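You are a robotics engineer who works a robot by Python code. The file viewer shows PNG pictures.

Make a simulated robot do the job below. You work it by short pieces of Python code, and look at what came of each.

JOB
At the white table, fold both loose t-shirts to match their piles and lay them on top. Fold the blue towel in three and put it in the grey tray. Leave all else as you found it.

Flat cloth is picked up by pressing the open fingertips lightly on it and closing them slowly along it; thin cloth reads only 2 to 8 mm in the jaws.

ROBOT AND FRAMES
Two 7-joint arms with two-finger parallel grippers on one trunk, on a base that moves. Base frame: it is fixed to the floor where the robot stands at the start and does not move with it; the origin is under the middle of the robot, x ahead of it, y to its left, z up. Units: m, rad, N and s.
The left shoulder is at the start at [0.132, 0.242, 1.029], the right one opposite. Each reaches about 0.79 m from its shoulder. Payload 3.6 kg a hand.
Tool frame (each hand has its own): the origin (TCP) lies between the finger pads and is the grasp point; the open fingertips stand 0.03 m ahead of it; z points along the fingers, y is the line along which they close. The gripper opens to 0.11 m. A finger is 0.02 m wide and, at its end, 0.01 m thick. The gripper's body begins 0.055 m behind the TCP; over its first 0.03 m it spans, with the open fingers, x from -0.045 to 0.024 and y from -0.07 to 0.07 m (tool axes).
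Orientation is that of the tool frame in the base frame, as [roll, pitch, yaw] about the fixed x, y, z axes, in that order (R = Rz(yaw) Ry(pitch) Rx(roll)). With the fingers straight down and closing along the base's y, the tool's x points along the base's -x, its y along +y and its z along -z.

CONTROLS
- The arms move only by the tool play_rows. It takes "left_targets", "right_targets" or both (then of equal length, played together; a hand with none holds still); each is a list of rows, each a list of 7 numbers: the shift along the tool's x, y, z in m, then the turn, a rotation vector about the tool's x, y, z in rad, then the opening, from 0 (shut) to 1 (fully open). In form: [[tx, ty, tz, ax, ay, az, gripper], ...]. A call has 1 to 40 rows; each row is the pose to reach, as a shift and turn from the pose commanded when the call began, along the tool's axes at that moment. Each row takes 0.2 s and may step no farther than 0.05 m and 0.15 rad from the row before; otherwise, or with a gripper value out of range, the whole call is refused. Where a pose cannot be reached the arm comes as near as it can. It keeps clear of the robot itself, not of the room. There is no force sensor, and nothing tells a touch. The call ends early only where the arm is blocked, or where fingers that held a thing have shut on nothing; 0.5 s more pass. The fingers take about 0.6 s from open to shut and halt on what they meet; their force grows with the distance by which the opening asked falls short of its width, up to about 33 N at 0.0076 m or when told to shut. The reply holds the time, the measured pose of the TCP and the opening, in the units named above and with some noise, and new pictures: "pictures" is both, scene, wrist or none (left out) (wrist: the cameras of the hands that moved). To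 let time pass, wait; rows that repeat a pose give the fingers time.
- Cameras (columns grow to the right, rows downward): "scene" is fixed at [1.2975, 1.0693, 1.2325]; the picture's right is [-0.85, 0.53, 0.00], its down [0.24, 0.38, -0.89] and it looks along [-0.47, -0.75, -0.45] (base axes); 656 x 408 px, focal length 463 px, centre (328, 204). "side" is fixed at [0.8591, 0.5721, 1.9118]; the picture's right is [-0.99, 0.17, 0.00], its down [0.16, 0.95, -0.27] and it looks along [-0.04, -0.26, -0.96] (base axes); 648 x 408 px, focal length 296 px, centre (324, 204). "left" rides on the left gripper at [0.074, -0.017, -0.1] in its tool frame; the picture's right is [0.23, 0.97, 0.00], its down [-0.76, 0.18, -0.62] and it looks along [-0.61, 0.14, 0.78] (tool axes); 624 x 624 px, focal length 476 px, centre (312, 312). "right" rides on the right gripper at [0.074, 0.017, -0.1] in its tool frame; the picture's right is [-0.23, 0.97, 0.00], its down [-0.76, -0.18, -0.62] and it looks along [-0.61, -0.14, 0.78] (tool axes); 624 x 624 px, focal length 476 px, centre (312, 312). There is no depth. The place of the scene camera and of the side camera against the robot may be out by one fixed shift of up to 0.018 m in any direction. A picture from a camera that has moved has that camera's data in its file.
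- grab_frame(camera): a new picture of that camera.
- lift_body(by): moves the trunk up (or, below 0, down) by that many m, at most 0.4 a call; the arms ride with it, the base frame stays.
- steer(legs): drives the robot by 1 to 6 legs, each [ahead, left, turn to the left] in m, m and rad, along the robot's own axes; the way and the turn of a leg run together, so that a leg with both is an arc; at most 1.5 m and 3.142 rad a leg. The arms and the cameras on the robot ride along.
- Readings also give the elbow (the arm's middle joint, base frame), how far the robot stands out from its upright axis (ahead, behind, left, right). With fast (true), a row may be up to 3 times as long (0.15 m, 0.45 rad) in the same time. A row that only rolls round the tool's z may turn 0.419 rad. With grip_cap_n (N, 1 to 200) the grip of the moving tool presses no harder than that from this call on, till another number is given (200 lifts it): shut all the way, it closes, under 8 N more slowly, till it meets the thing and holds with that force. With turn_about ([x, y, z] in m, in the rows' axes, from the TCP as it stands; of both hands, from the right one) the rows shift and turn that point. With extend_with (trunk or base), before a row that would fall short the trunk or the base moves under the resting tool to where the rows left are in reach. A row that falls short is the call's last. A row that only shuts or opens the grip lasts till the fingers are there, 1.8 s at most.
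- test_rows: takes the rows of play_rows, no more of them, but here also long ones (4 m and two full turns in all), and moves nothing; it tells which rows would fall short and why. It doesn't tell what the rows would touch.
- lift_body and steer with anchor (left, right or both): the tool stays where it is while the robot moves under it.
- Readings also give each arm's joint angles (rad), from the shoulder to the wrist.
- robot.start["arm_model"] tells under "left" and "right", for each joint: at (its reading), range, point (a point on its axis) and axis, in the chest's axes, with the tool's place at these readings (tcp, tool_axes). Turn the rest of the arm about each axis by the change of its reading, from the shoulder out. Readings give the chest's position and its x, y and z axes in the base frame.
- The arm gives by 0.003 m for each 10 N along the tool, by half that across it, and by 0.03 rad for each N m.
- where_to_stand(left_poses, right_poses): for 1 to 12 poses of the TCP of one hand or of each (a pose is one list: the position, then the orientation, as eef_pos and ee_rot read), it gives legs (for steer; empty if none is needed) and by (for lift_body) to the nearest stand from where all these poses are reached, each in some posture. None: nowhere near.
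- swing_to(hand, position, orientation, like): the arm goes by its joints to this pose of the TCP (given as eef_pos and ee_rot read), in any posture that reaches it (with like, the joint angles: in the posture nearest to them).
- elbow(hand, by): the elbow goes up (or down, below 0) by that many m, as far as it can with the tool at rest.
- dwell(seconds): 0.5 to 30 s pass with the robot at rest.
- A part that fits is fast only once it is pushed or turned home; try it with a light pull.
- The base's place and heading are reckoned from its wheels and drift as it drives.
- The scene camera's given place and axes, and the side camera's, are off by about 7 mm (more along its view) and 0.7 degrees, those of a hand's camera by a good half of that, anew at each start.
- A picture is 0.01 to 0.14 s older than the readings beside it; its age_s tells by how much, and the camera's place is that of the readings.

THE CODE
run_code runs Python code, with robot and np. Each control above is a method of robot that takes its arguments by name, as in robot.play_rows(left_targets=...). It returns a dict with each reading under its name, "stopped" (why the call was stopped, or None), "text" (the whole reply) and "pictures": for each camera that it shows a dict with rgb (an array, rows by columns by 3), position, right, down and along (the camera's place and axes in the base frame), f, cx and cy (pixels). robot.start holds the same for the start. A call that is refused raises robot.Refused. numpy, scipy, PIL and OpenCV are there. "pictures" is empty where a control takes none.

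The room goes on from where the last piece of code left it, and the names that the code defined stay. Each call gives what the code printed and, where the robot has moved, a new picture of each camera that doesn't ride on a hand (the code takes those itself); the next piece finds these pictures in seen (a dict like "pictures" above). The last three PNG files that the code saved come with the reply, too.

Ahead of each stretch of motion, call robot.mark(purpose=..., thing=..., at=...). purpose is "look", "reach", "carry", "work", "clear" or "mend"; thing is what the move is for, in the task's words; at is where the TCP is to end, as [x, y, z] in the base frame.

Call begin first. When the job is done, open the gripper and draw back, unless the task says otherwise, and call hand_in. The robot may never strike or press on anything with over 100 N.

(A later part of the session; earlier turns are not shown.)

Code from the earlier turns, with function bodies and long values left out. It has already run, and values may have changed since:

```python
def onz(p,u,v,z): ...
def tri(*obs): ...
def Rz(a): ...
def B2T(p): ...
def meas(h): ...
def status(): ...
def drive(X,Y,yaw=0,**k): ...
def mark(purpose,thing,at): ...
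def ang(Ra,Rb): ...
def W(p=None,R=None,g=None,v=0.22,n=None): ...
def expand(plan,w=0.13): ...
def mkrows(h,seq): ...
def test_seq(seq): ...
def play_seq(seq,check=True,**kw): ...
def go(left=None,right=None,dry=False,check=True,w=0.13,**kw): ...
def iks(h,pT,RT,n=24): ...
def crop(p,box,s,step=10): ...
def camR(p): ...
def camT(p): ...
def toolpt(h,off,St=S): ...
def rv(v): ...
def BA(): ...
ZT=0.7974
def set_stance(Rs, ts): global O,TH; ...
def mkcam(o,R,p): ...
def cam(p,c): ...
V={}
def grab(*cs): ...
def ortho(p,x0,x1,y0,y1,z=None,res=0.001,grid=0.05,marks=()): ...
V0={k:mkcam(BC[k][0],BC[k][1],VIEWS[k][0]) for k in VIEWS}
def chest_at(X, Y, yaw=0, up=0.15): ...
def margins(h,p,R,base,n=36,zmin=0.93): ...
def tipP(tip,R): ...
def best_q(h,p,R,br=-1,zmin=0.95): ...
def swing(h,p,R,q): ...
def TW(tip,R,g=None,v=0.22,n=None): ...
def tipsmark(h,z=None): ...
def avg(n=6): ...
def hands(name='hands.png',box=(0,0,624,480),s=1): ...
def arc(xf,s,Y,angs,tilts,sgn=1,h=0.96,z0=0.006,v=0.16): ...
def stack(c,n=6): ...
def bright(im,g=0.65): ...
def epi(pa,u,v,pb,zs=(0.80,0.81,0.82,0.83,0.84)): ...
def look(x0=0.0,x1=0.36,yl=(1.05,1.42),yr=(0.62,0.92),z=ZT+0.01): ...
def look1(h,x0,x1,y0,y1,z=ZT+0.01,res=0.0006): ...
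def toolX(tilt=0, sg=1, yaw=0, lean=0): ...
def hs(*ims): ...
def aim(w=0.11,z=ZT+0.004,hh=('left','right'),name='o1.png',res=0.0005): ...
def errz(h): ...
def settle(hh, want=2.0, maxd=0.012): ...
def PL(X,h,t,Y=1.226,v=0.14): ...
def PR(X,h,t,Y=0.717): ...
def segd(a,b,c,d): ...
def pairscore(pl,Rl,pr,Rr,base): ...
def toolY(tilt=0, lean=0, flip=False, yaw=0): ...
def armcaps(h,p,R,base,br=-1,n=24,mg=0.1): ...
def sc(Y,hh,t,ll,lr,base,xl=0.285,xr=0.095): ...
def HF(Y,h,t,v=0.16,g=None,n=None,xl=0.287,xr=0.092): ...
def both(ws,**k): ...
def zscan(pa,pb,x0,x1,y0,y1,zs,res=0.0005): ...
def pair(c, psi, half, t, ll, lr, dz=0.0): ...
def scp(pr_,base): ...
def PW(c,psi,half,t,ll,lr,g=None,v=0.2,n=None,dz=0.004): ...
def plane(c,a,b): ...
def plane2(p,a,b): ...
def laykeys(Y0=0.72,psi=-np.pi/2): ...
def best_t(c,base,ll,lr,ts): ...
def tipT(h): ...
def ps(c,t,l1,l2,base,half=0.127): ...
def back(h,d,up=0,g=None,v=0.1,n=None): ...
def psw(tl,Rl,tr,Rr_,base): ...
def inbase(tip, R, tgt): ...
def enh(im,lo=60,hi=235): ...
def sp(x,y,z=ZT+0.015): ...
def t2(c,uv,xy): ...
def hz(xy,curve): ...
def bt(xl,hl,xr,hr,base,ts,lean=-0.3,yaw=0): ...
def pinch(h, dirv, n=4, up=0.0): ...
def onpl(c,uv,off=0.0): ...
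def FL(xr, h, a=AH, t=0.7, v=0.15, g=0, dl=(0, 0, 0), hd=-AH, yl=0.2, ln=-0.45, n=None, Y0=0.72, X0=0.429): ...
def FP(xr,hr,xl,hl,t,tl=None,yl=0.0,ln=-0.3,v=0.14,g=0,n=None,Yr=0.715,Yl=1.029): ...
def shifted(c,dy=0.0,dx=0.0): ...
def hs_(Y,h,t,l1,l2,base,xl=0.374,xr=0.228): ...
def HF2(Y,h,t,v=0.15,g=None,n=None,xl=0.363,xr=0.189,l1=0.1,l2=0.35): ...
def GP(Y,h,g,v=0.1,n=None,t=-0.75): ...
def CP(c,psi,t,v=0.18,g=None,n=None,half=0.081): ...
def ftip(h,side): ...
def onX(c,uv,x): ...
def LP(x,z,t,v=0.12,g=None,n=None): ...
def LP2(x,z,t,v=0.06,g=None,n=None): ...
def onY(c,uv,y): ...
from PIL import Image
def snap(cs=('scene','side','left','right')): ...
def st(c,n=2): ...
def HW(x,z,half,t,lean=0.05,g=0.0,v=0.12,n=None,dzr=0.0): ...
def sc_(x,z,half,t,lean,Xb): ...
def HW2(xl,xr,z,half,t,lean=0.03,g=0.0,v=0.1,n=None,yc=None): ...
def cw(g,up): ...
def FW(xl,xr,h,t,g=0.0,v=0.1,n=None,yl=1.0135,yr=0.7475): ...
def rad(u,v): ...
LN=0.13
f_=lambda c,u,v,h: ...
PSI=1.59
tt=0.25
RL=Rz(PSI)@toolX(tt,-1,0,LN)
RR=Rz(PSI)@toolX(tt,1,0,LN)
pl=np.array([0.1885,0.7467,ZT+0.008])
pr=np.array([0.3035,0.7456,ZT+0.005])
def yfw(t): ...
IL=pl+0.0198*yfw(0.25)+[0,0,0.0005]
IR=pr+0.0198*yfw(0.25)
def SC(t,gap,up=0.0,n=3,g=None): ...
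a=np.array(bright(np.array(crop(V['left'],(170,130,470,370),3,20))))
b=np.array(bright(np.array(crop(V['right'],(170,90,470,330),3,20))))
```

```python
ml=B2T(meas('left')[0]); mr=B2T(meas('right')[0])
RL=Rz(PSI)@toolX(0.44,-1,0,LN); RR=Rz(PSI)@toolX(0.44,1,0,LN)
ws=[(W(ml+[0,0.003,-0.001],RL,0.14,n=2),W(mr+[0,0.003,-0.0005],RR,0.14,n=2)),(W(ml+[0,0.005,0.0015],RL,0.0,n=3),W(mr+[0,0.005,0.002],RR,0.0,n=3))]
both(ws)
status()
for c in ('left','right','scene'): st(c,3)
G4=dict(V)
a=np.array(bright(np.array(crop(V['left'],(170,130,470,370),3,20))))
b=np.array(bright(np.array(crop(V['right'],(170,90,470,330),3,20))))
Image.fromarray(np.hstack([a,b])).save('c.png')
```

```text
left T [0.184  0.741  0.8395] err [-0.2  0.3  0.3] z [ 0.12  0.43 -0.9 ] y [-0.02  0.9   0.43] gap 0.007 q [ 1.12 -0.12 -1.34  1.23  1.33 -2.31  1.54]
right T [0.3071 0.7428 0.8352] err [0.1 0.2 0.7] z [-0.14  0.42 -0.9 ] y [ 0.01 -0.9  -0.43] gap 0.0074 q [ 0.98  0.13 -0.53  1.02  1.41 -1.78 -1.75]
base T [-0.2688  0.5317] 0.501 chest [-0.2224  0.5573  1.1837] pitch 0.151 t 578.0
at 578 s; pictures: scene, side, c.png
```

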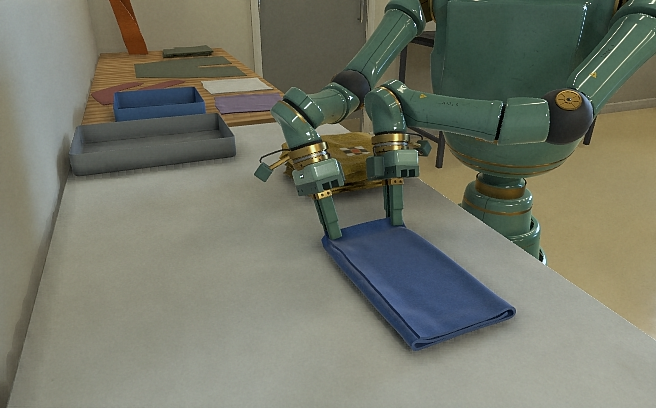

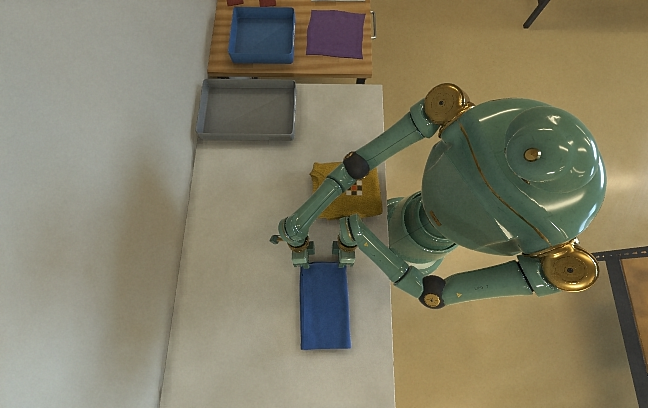

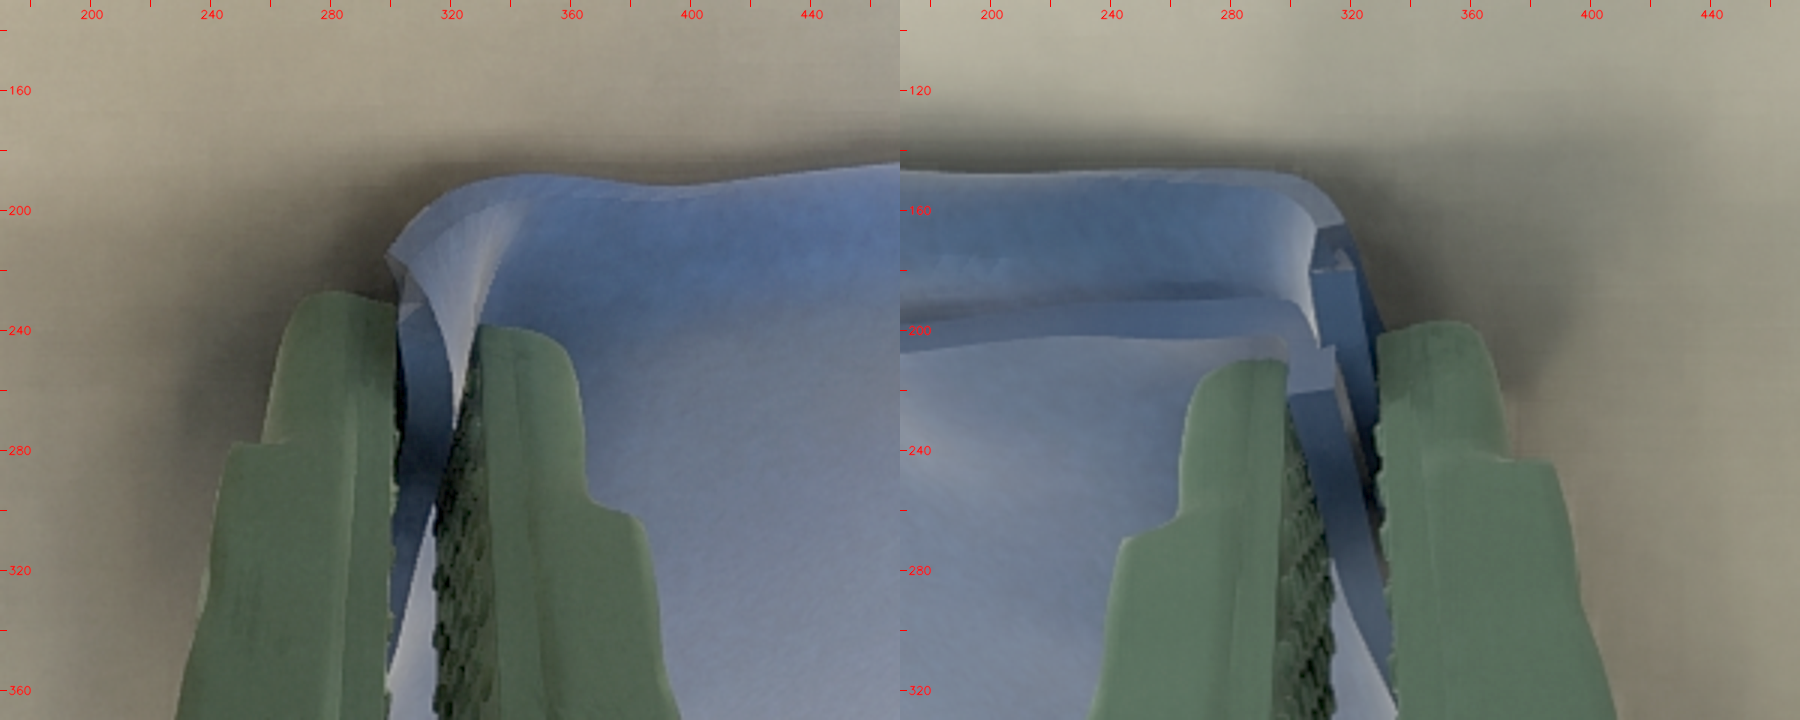

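```python
HF_=0.058
def CW(c,psi,t,v=0.12,n=None,g=0.0,dz=0.003): return PW(c,psi,HF_,t,LN,LN,g,v,n,dz)
mark('carry','blue towel',[0.41,0.138,0.845])
ws=[CW((0.245,0.762,ZT+0.035),1.59,0.42,0.06),CW((0.243,0.80,ZT+0.12),1.57,0.42,0.12)]
both(ws)
status()
for c in ('left','right','scene'): st(c,2)
hands(box=(0,0,624,480))
Image.fromarray(np.array(bright(np.array(crop(V['scene'],(280,110,560,370),4,20))))).save('c.png')
```

```text
left T [0.181  0.7886 0.9478] err [0.  0.6 0.2] z [ 0.13  0.4  -0.91] y [0.   0.91 0.41] gap 0.0062 q [ 1.41  0.05 -1.38  1.46  1.82 -2.48  1.71]
right T [0.3048 0.7881 0.9447] err [-0.1  0.3  0.1] z [-0.13  0.4  -0.91] y [ 0.   -0.91 -0.41] gap 0.007 q [ 1.19  0.04 -0.56  1.    1.54 -2.   -1.48]
base T [-0.2688  0.5317] 0.501 chest [-0.2221  0.5577  1.1834] pitch 0.152 t 580.0
at 580 s; pictures: scene, side, hands.png, c.png
```

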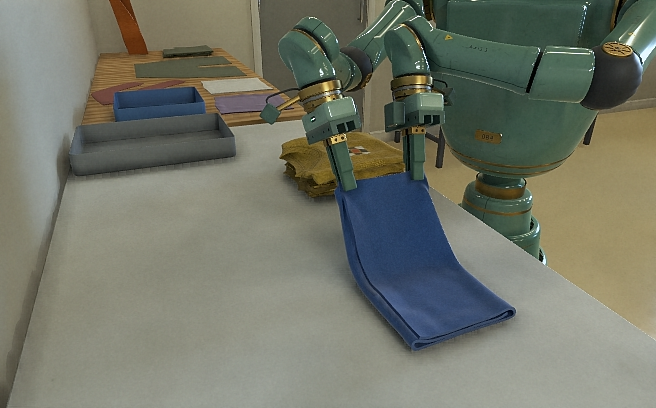

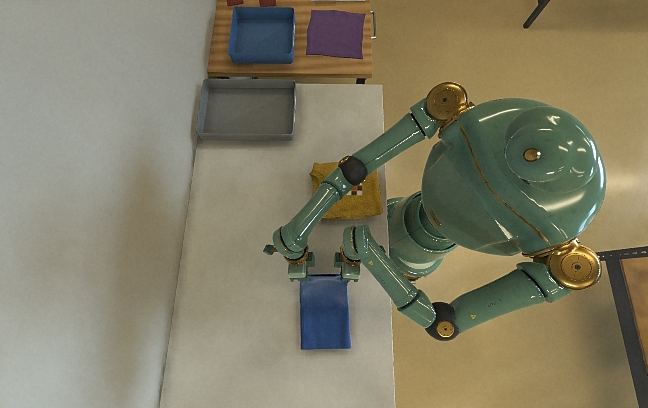

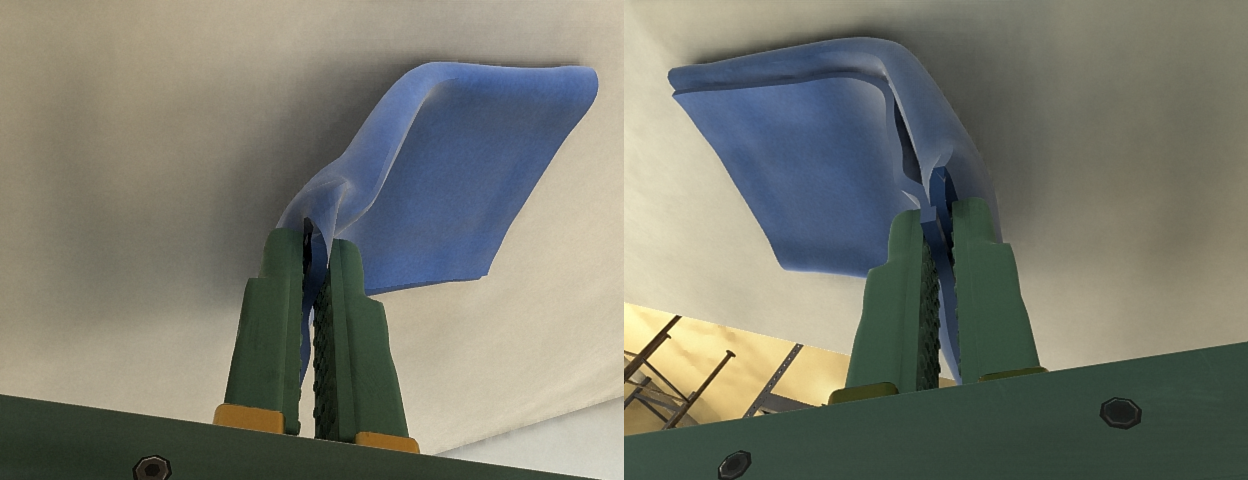

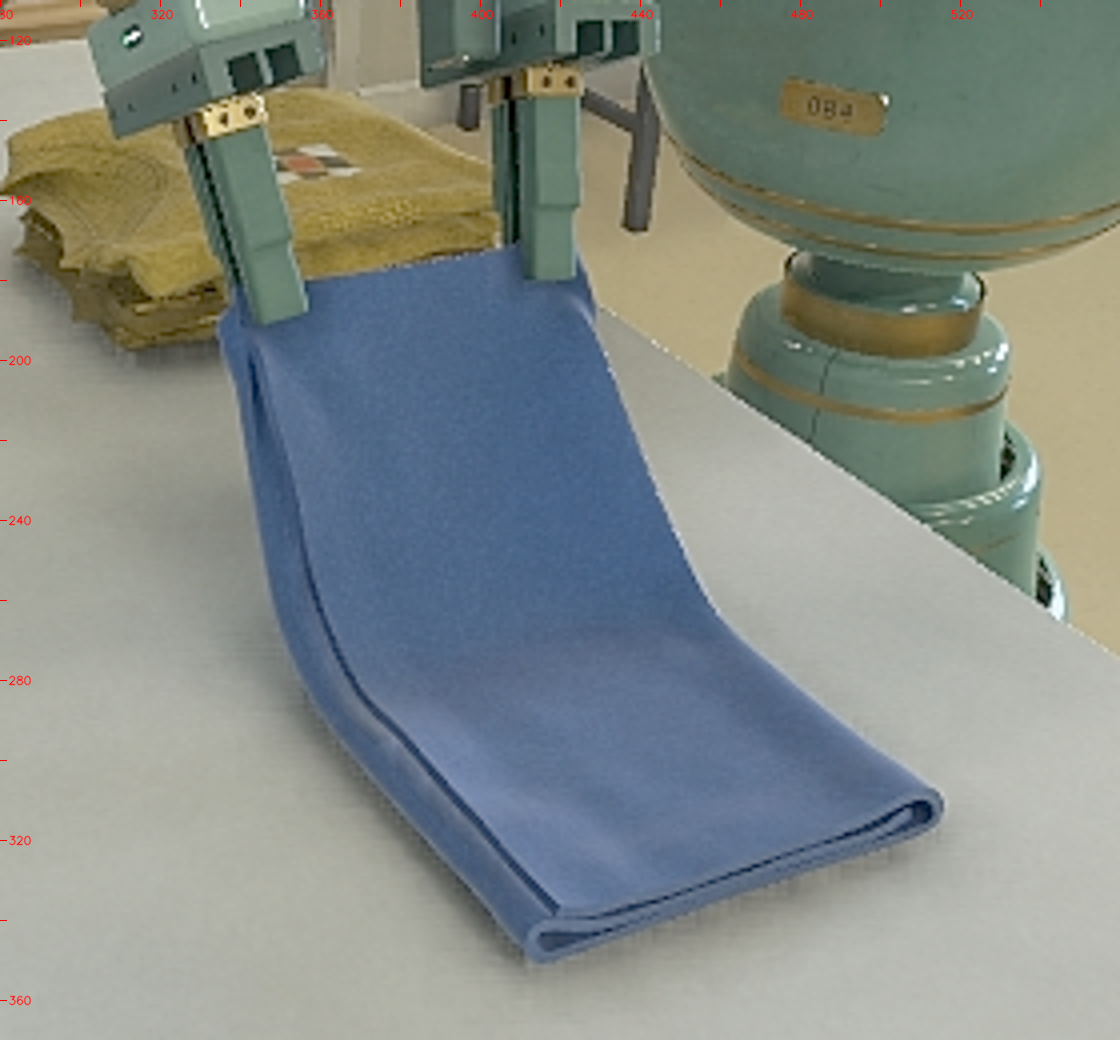

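```python
ws=[CW((0.240,0.85,ZT+0.215),1.55,0.42,0.12),CW((0.232,0.86,ZT+0.30),1.5,0.45,0.12),CW((0.215,0.835,1.17),1.25,0.55,0.12),CW((0.185,0.78,1.22),0.5,0.75,0.1,n=10)]
both(ws,dry=True)
both(ws)
status()
for c in ('left','right','scene'): st(c,2)
hands(box=(0,0,624,480))
```

```text
23 rows; every row is in reach
left T [0.1367 0.8247 1.2448] err [-0.8  0.3  0. ] z [ 0.66  0.21 -0.73] y [0.64 0.35 0.68] gap 0.0041 q [ 1.85  0.39 -1.02  1.93  2.04 -2.39  0.63]
right T [0.1961 0.7167 1.2424] err [-0.6  0.8  0.6] z [ 0.53  0.44 -0.73] y [-0.64 -0.35 -0.68] gap 0.0062 q [ 1.83  0.37 -1.    1.93  2.04 -2.43  0.65]
base T [-0.2688  0.5317] 0.501 chest [-0.2226  0.5575  1.1844] pitch 0.15 t 585.8
at 587 s; pictures: scene, side, hands.png
```

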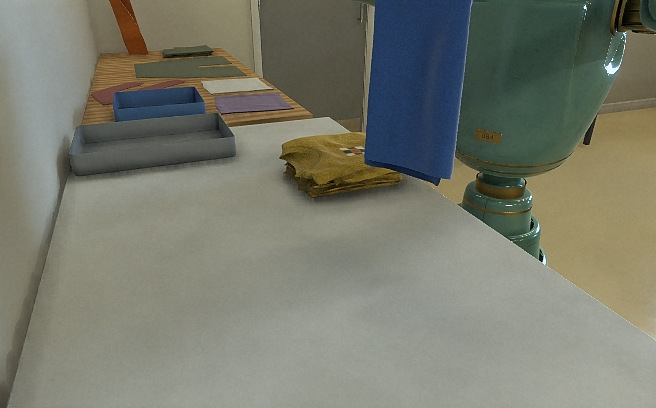

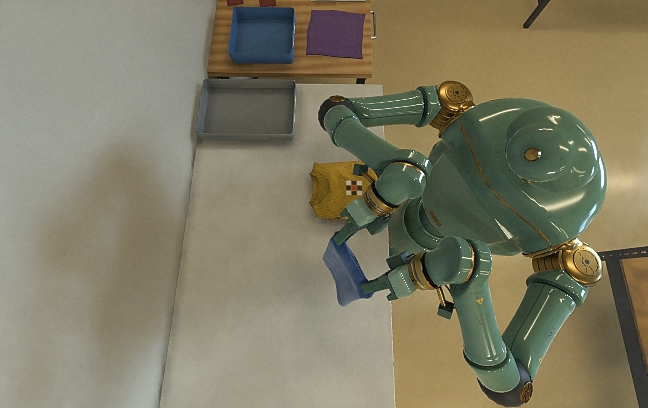

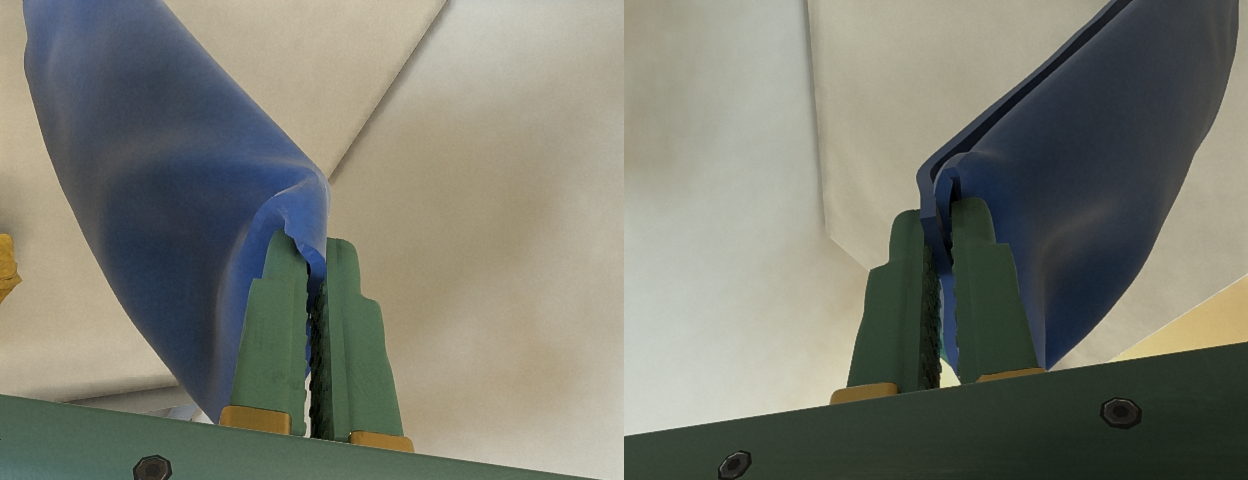

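```python
for c in ('left','right','scene','side'): st(c,2)
a=np.array(bright(np.array(crop(V['left'],(190,130,400,370),4,20)),0.55))
b=np.array(bright(np.array(crop(V['right'],(250,110,460,350),4,20)),0.45))
Image.fromarray(np.hstack([a,b])).save('c.png')
a=np.array(bright(np.array(crop(V['scene'],(350,70,490,200),6,20))))
b=np.array(bright(np.array(crop(V['side'],(315,230,393,308),10,10))))
Image.fromarray(np.hstack([a,b])).save('d.png')
```

```text
at 587 s; pictures: c.png, d.png
```

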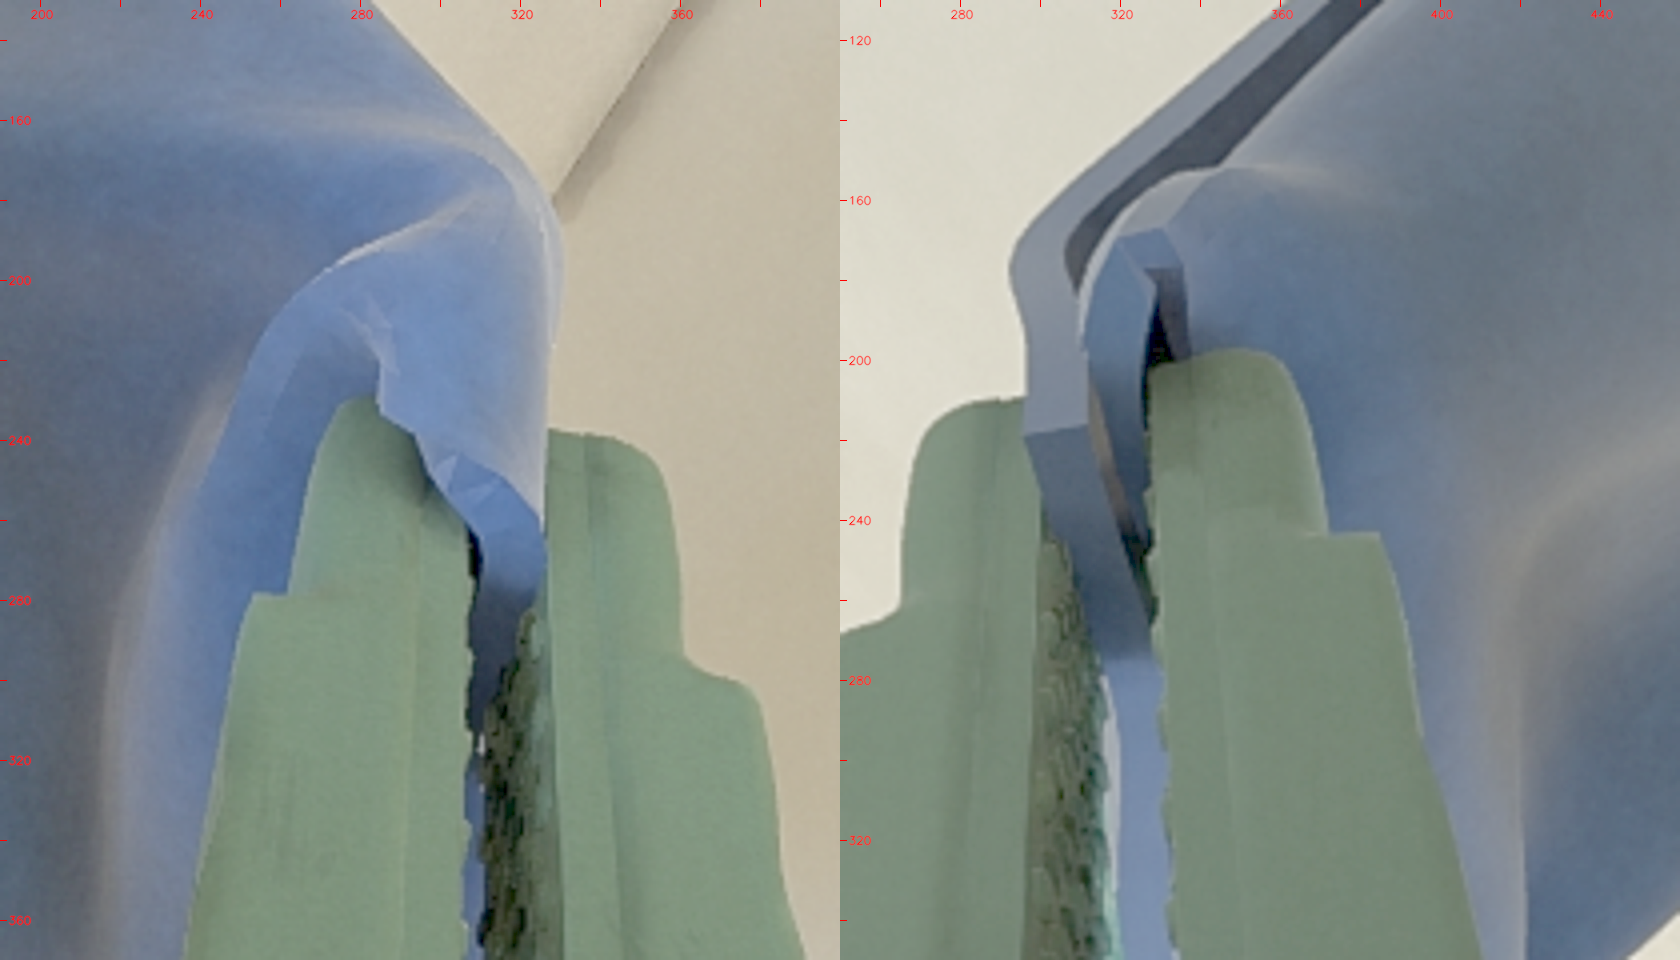

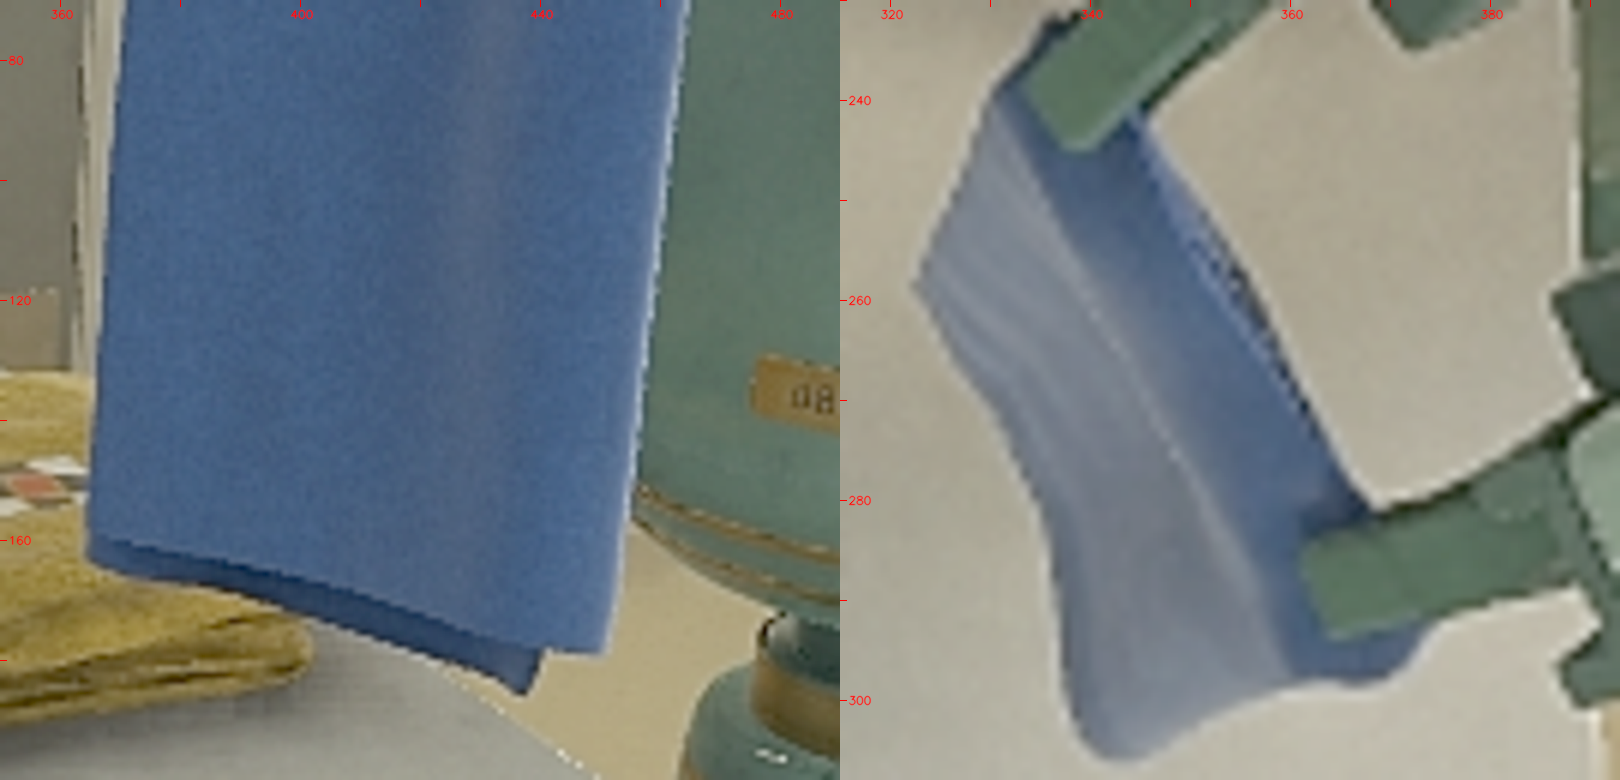

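```python
r=drive(-0.222,0.20,-0.07)
print(r['stopped'])
status()
for c in ('left','right','scene','side'): st(c,2)
hands(box=(0,0,624,624))
```

```text
None
left T [0.2749 0.2338 1.2442] err [0. 0. 0.] z [ 0.66 -0.18 -0.73] y [ 0.73 -0.05  0.68] gap 0.0041 q [ 1.85  0.39 -1.02  1.94  2.04 -2.39  0.63]
right T [0.2668 0.1108 1.2424] err [0. 0. 0.] z [ 0.68  0.08 -0.73] y [-0.73  0.05 -0.68] gap 0.0062 q [ 1.83  0.37 -1.    1.93  2.04 -2.43  0.65]
base T [-0.2247  0.2043] -0.065 chest [-0.1718  0.2018  1.1842] pitch 0.151 t 589.9
at 592 s; pictures: scene, side, hands.png
```

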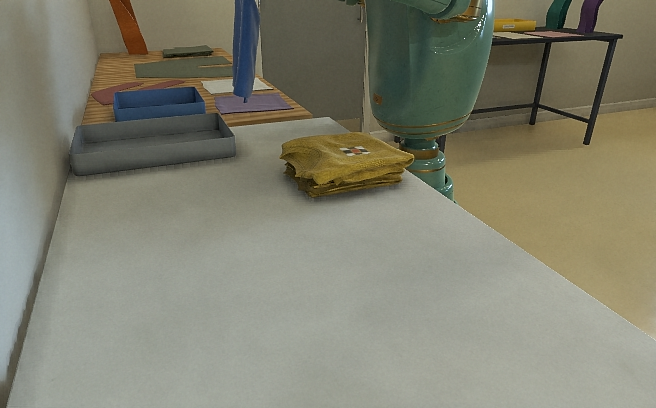

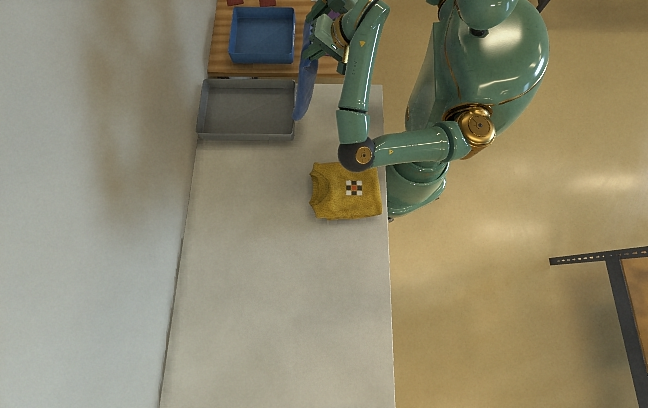

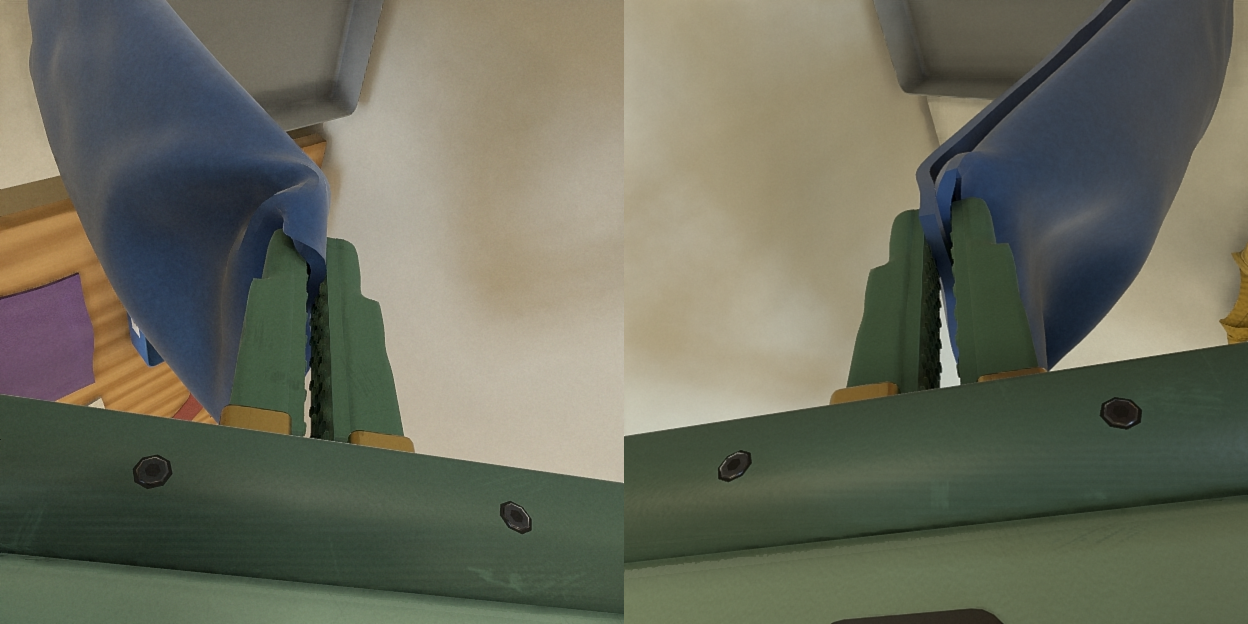

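```python
zr=0.852
print('L far rim',np.round(onz(V['left'],381,5,zr),3),np.round(onz(V['left'],358,100,zr),3),'side rim',np.round(onz(V['left'],340,119,zr),3),np.round(onz(V['left'],290,130,zr),3))
print('R far rim',np.round(onz(V['right'],250,3,zr),3),np.round(onz(V['right'],274,80,zr),3),'side rim',np.round(onz(V['right'],295,94,zr),3),np.round(onz(V['right'],360,99,zr),3))
a=bright(ortho(V0['side'],0.33,0.78,-0.02,0.30,z=zr,res=0.0006)); b=bright(ortho(V0['side'],0.33,0.78,-0.02,0.30,z=0.802,res=0.0006))
Image.fromarray(np.hstack([np.array(a),np.array(b)])).save('o.png')
for x,z,t_ in ((0.625,1.12,1.45),(0.635,1.12,1.5),(0.645,1.12,1.55),(0.635,1.06,1.45),(0.62,1.04,1.35)):
    print(x,z,t_,end=' '); both([CW((0.45,0.15,1.2),0,1.1,0.2),CW((x,0.138,z),0,t_,0.2)],dry=True)
```

```text
L far rim [0.747 0.152 0.852] [0.749 0.029 0.852] side rim [0.72  0.006 0.852] [0.625 0.009 0.852]
R far rim [0.745 0.136 0.852] [0.746 0.231 0.852] side rim [0.712 0.25  0.852] [0.597 0.253 0.852]
0.625 1.12 1.45 10 rows; every row is in reach
0.635 1.12 1.5 11 rows; every row is in reach
0.645 1.12 1.55 11 rows; right hand would fall short: row 11 (row 11: the arm is stretched; short by 0.004 m and 0.017 rad; the last pose is in reach with the trunk moved by -0.15 m; with extend_with the robot looks for a place from which the rows are in reach)
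0.635 1.06 1.45 11 rows; every row is in reach
0.62 1.04 1.35 11 rows; every row is in reach
at 592 s; pictures: scene, side, o.png
```

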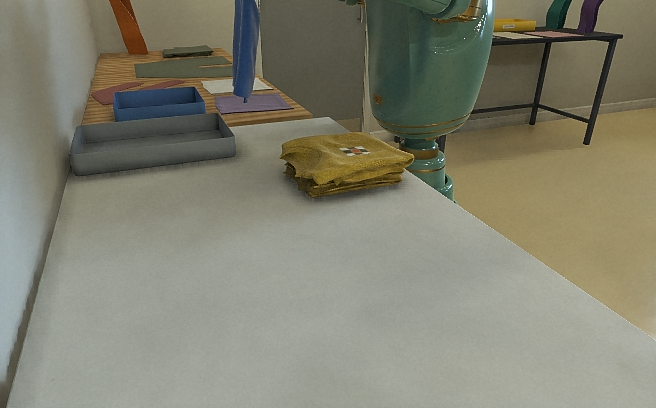

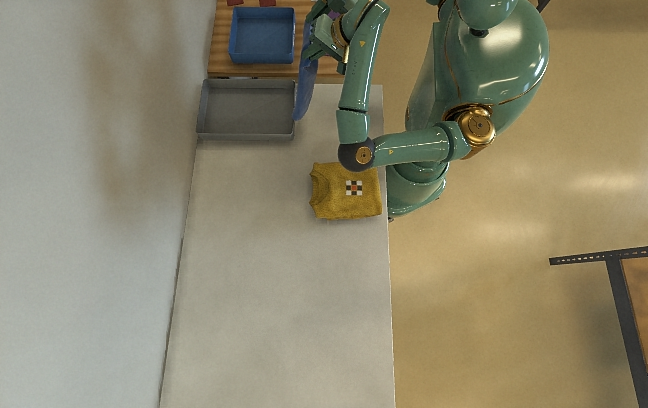

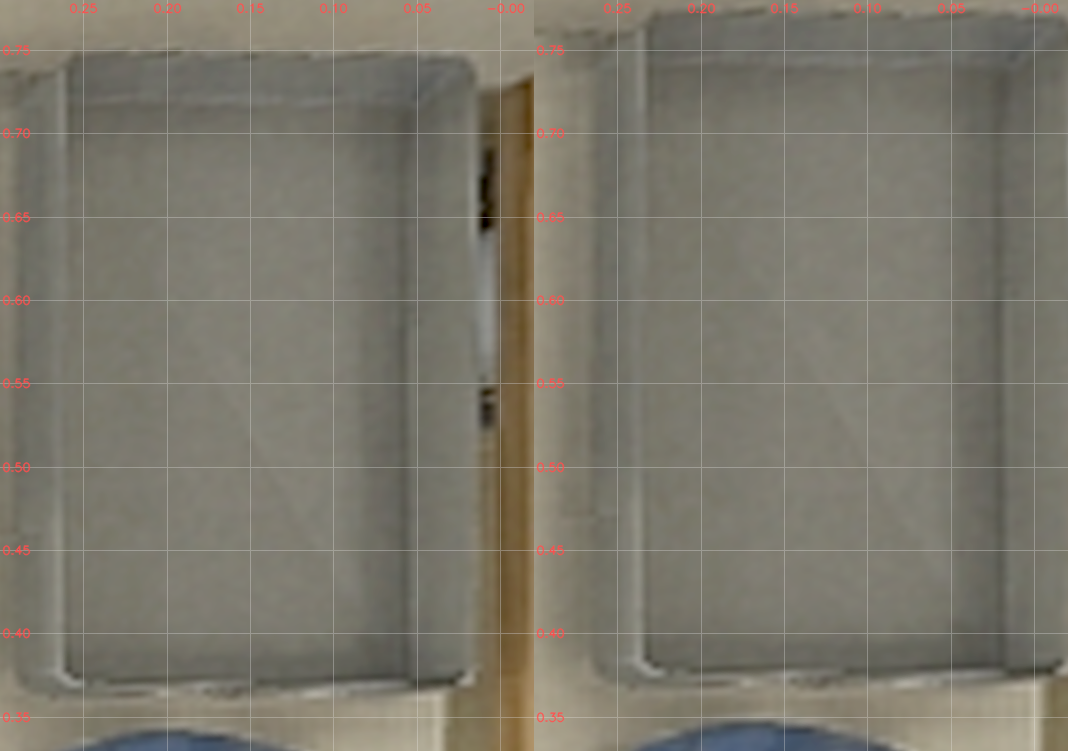

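```python
YT=0.130
ws=[CW((0.33,0.163,1.215),-0.05,0.82,0.09),CW((0.50,0.14,1.18),-0.02,1.15,0.13),CW((0.60,YT,1.145),0,1.4,0.1),CW((0.635,YT,1.125),0,1.5,0.05)]
both(ws)
status()
for c in ('left','right','scene','side'): st(c,3)
a=np.array(bright(np.array(crop(V['scene'],(50,0,270,190),5,20))))
Image.fromarray(a).save('c.png')
b=np.array(bright(np.array(crop(V['side'],(150,0,330,150),6,20))))
Image.fromarray(b).save('d.png')
```

```text
left T [0.605  0.1916 1.1299] err [-0.4 -0.2 -0.2] z [ 0.99 -0.13 -0.07] y [0.07 0.   1.  ] gap 0.0041 q [ 1.57 -0.11 -1.21  0.46 -0.05 -0.56 -0.05]
right T [0.6061 0.068  1.127 ] err [ 0.7 -0.2 -0.1] z [ 0.99  0.13 -0.07] y [-0.07 -0.   -1.  ] gap 0.0062 q [ 1.49 -0.01 -0.92  0.53  0.06 -0.33 -0.56]
base T [-0.2247  0.2044] -0.065 chest [-0.1716  0.2016  1.1844] pitch 0.151 t 597.1
at 599 s; pictures: scene, side, c.png, d.png
```

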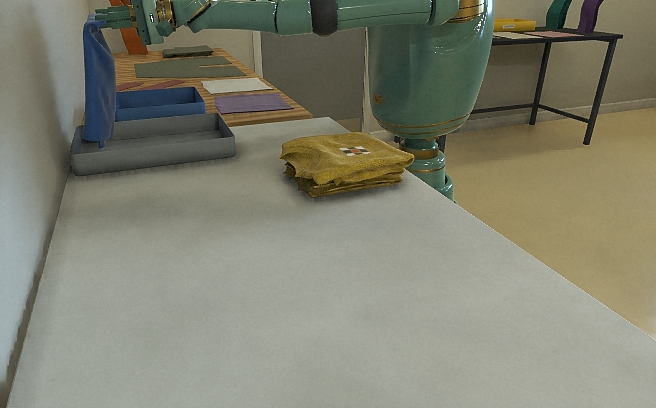

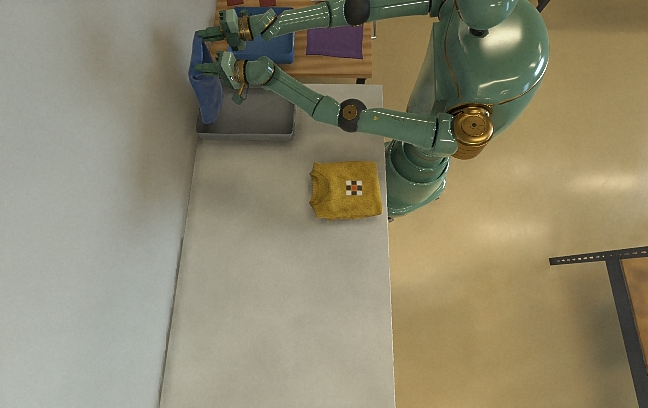

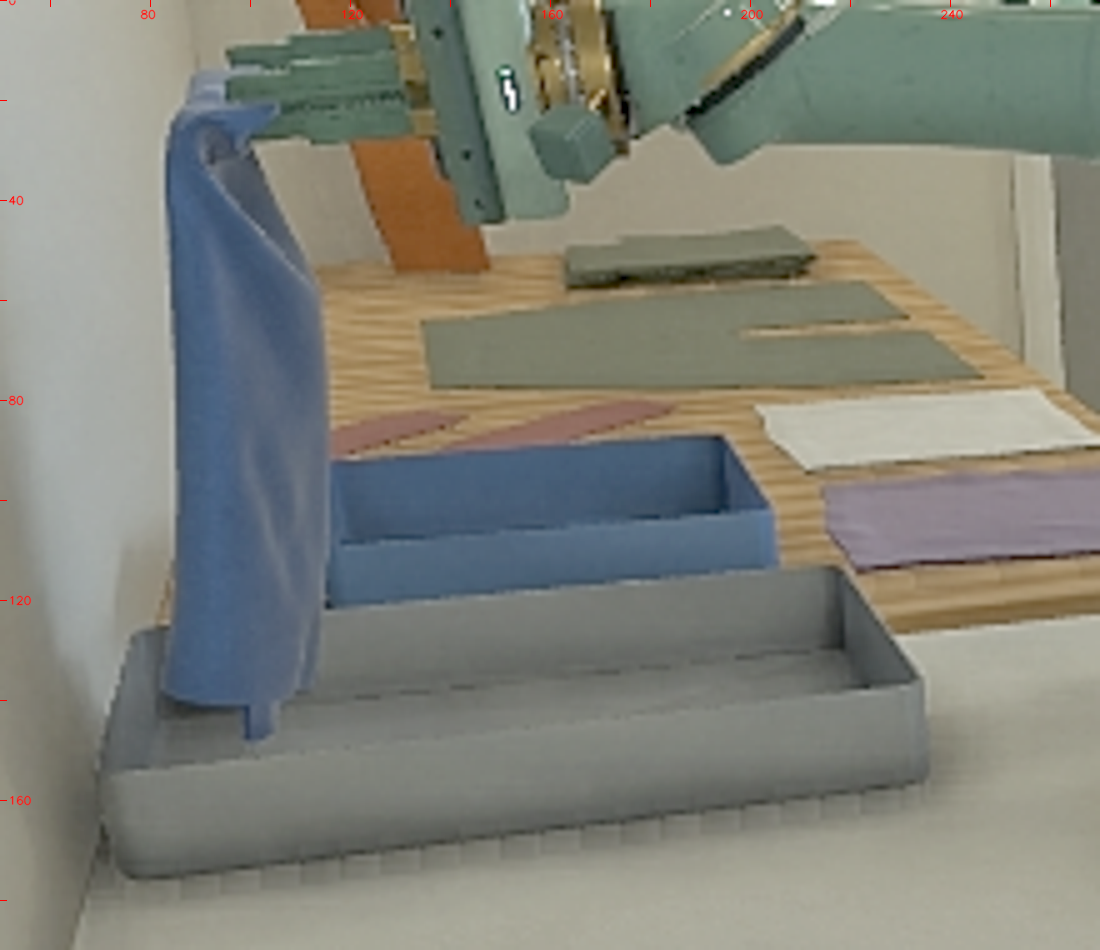

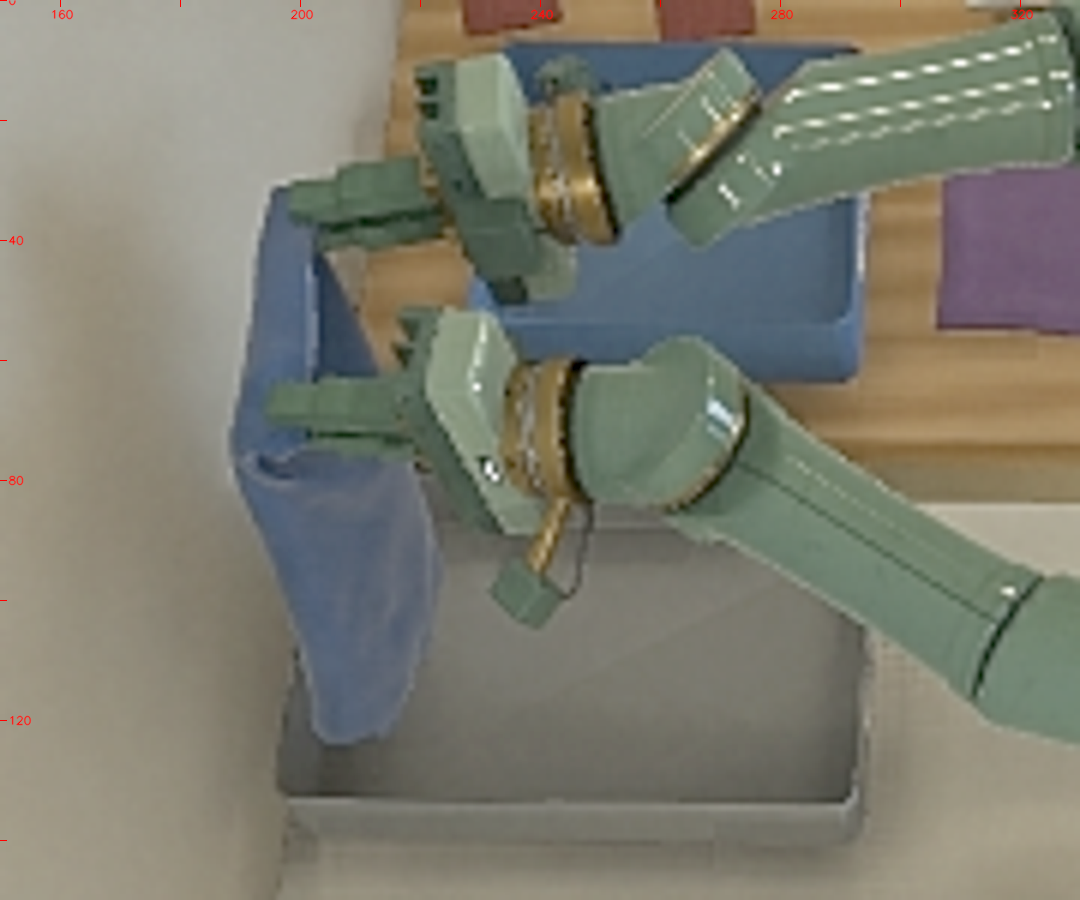

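```python
print(tri((V['scene'],83,139),(V['side'],203,123)),tri((V['scene'],112,138),(V['side'],219,112)))
ws=[CW((0.632,YT,1.095),0,1.45,0.05),CW((0.618,YT,1.07),0,1.35,0.05),CW((0.60,YT,1.035),0,1.22,0.06)]
both(ws)
status()
def shot():
    for c in ('left','right','scene','side'): st(c,3)
    a=np.array(bright(np.array(crop(V['scene'],(50,20,270,190),5,20))))
    Image.fromarray(a).save('c.png')
    b=np.array(bright(np.array(crop(V['side'],(180,30,330,150),7,20))))
    Image.fromarray(b).save('d.png')
    hands(box=(0,0,624,480))
shot()
```

```text
(array([0.7127, 0.2326, 0.8784]), [0.0006, 0.0006]) (array([0.6597, 0.1727, 0.8578]), [0.0041, 0.0041])
left T [0.5724 0.1916 1.0477] err [ 0.3 -0.4 -0.5] z [ 0.93 -0.13 -0.34] y [ 0.34 -0.    0.94] gap 0.0041 q [ 1.46  0.   -1.19  0.75  0.36 -0.84 -0.25]
right T [0.5725 0.068  1.0449] err [ 0.4 -0.2 -0.3] z [ 0.93  0.13 -0.34] y [-0.34 -0.   -0.94] gap 0.0062 q [ 1.38  0.11 -0.99  0.81  0.49 -0.68 -0.68]
base T [-0.2247  0.2044] -0.065 chest [-0.1711  0.2011  1.1838] pitch 0.152 t 601.3
at 602 s; pictures: scene, side, c.png, d.png, hands.png
```

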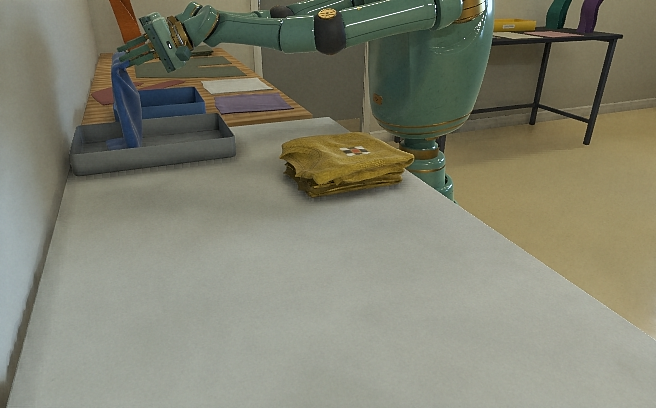

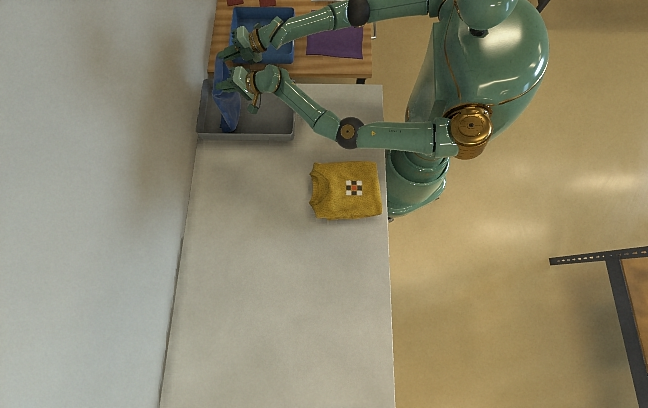

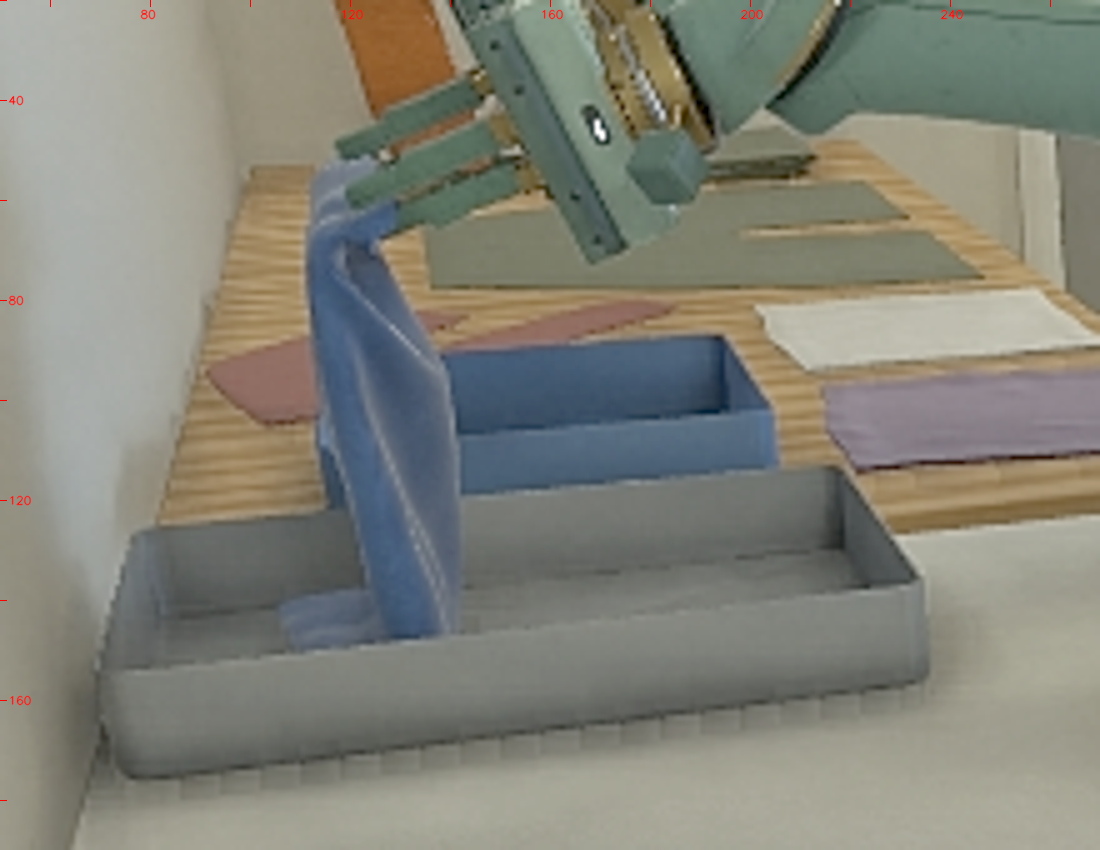

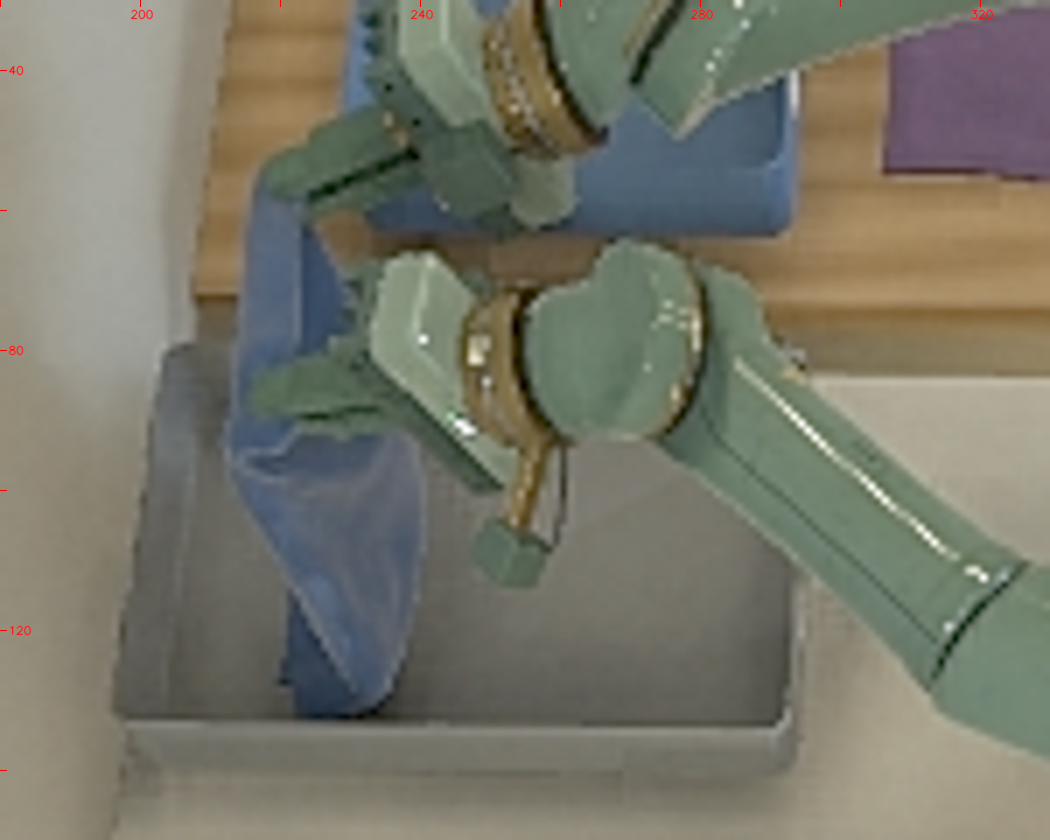

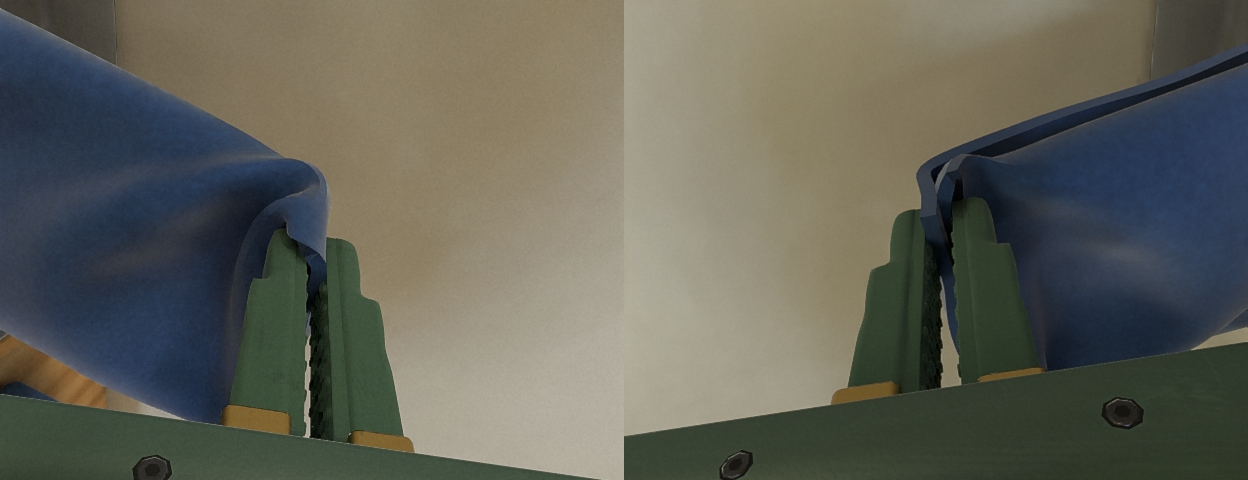

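```python
print('foot end',np.round(onz(V['side'],221.5,130,0.812),3),np.round(onz(V['side'],221,118,0.812),3),np.round(onz(V['scene'],106,141,0.812),3),np.round(onz(V['scene'],108,149,0.812),3))
Image.fromarray(np.array(bright(np.array(crop(V['scene'],(340,0,510,210),5,10))))).save('c.png')
```

```text
foot end [0.664 0.225 0.812] [0.672 0.17  0.812] [0.68  0.046 0.812] [0.674 0.119 0.812]
at 602 s; pictures: c.png
```

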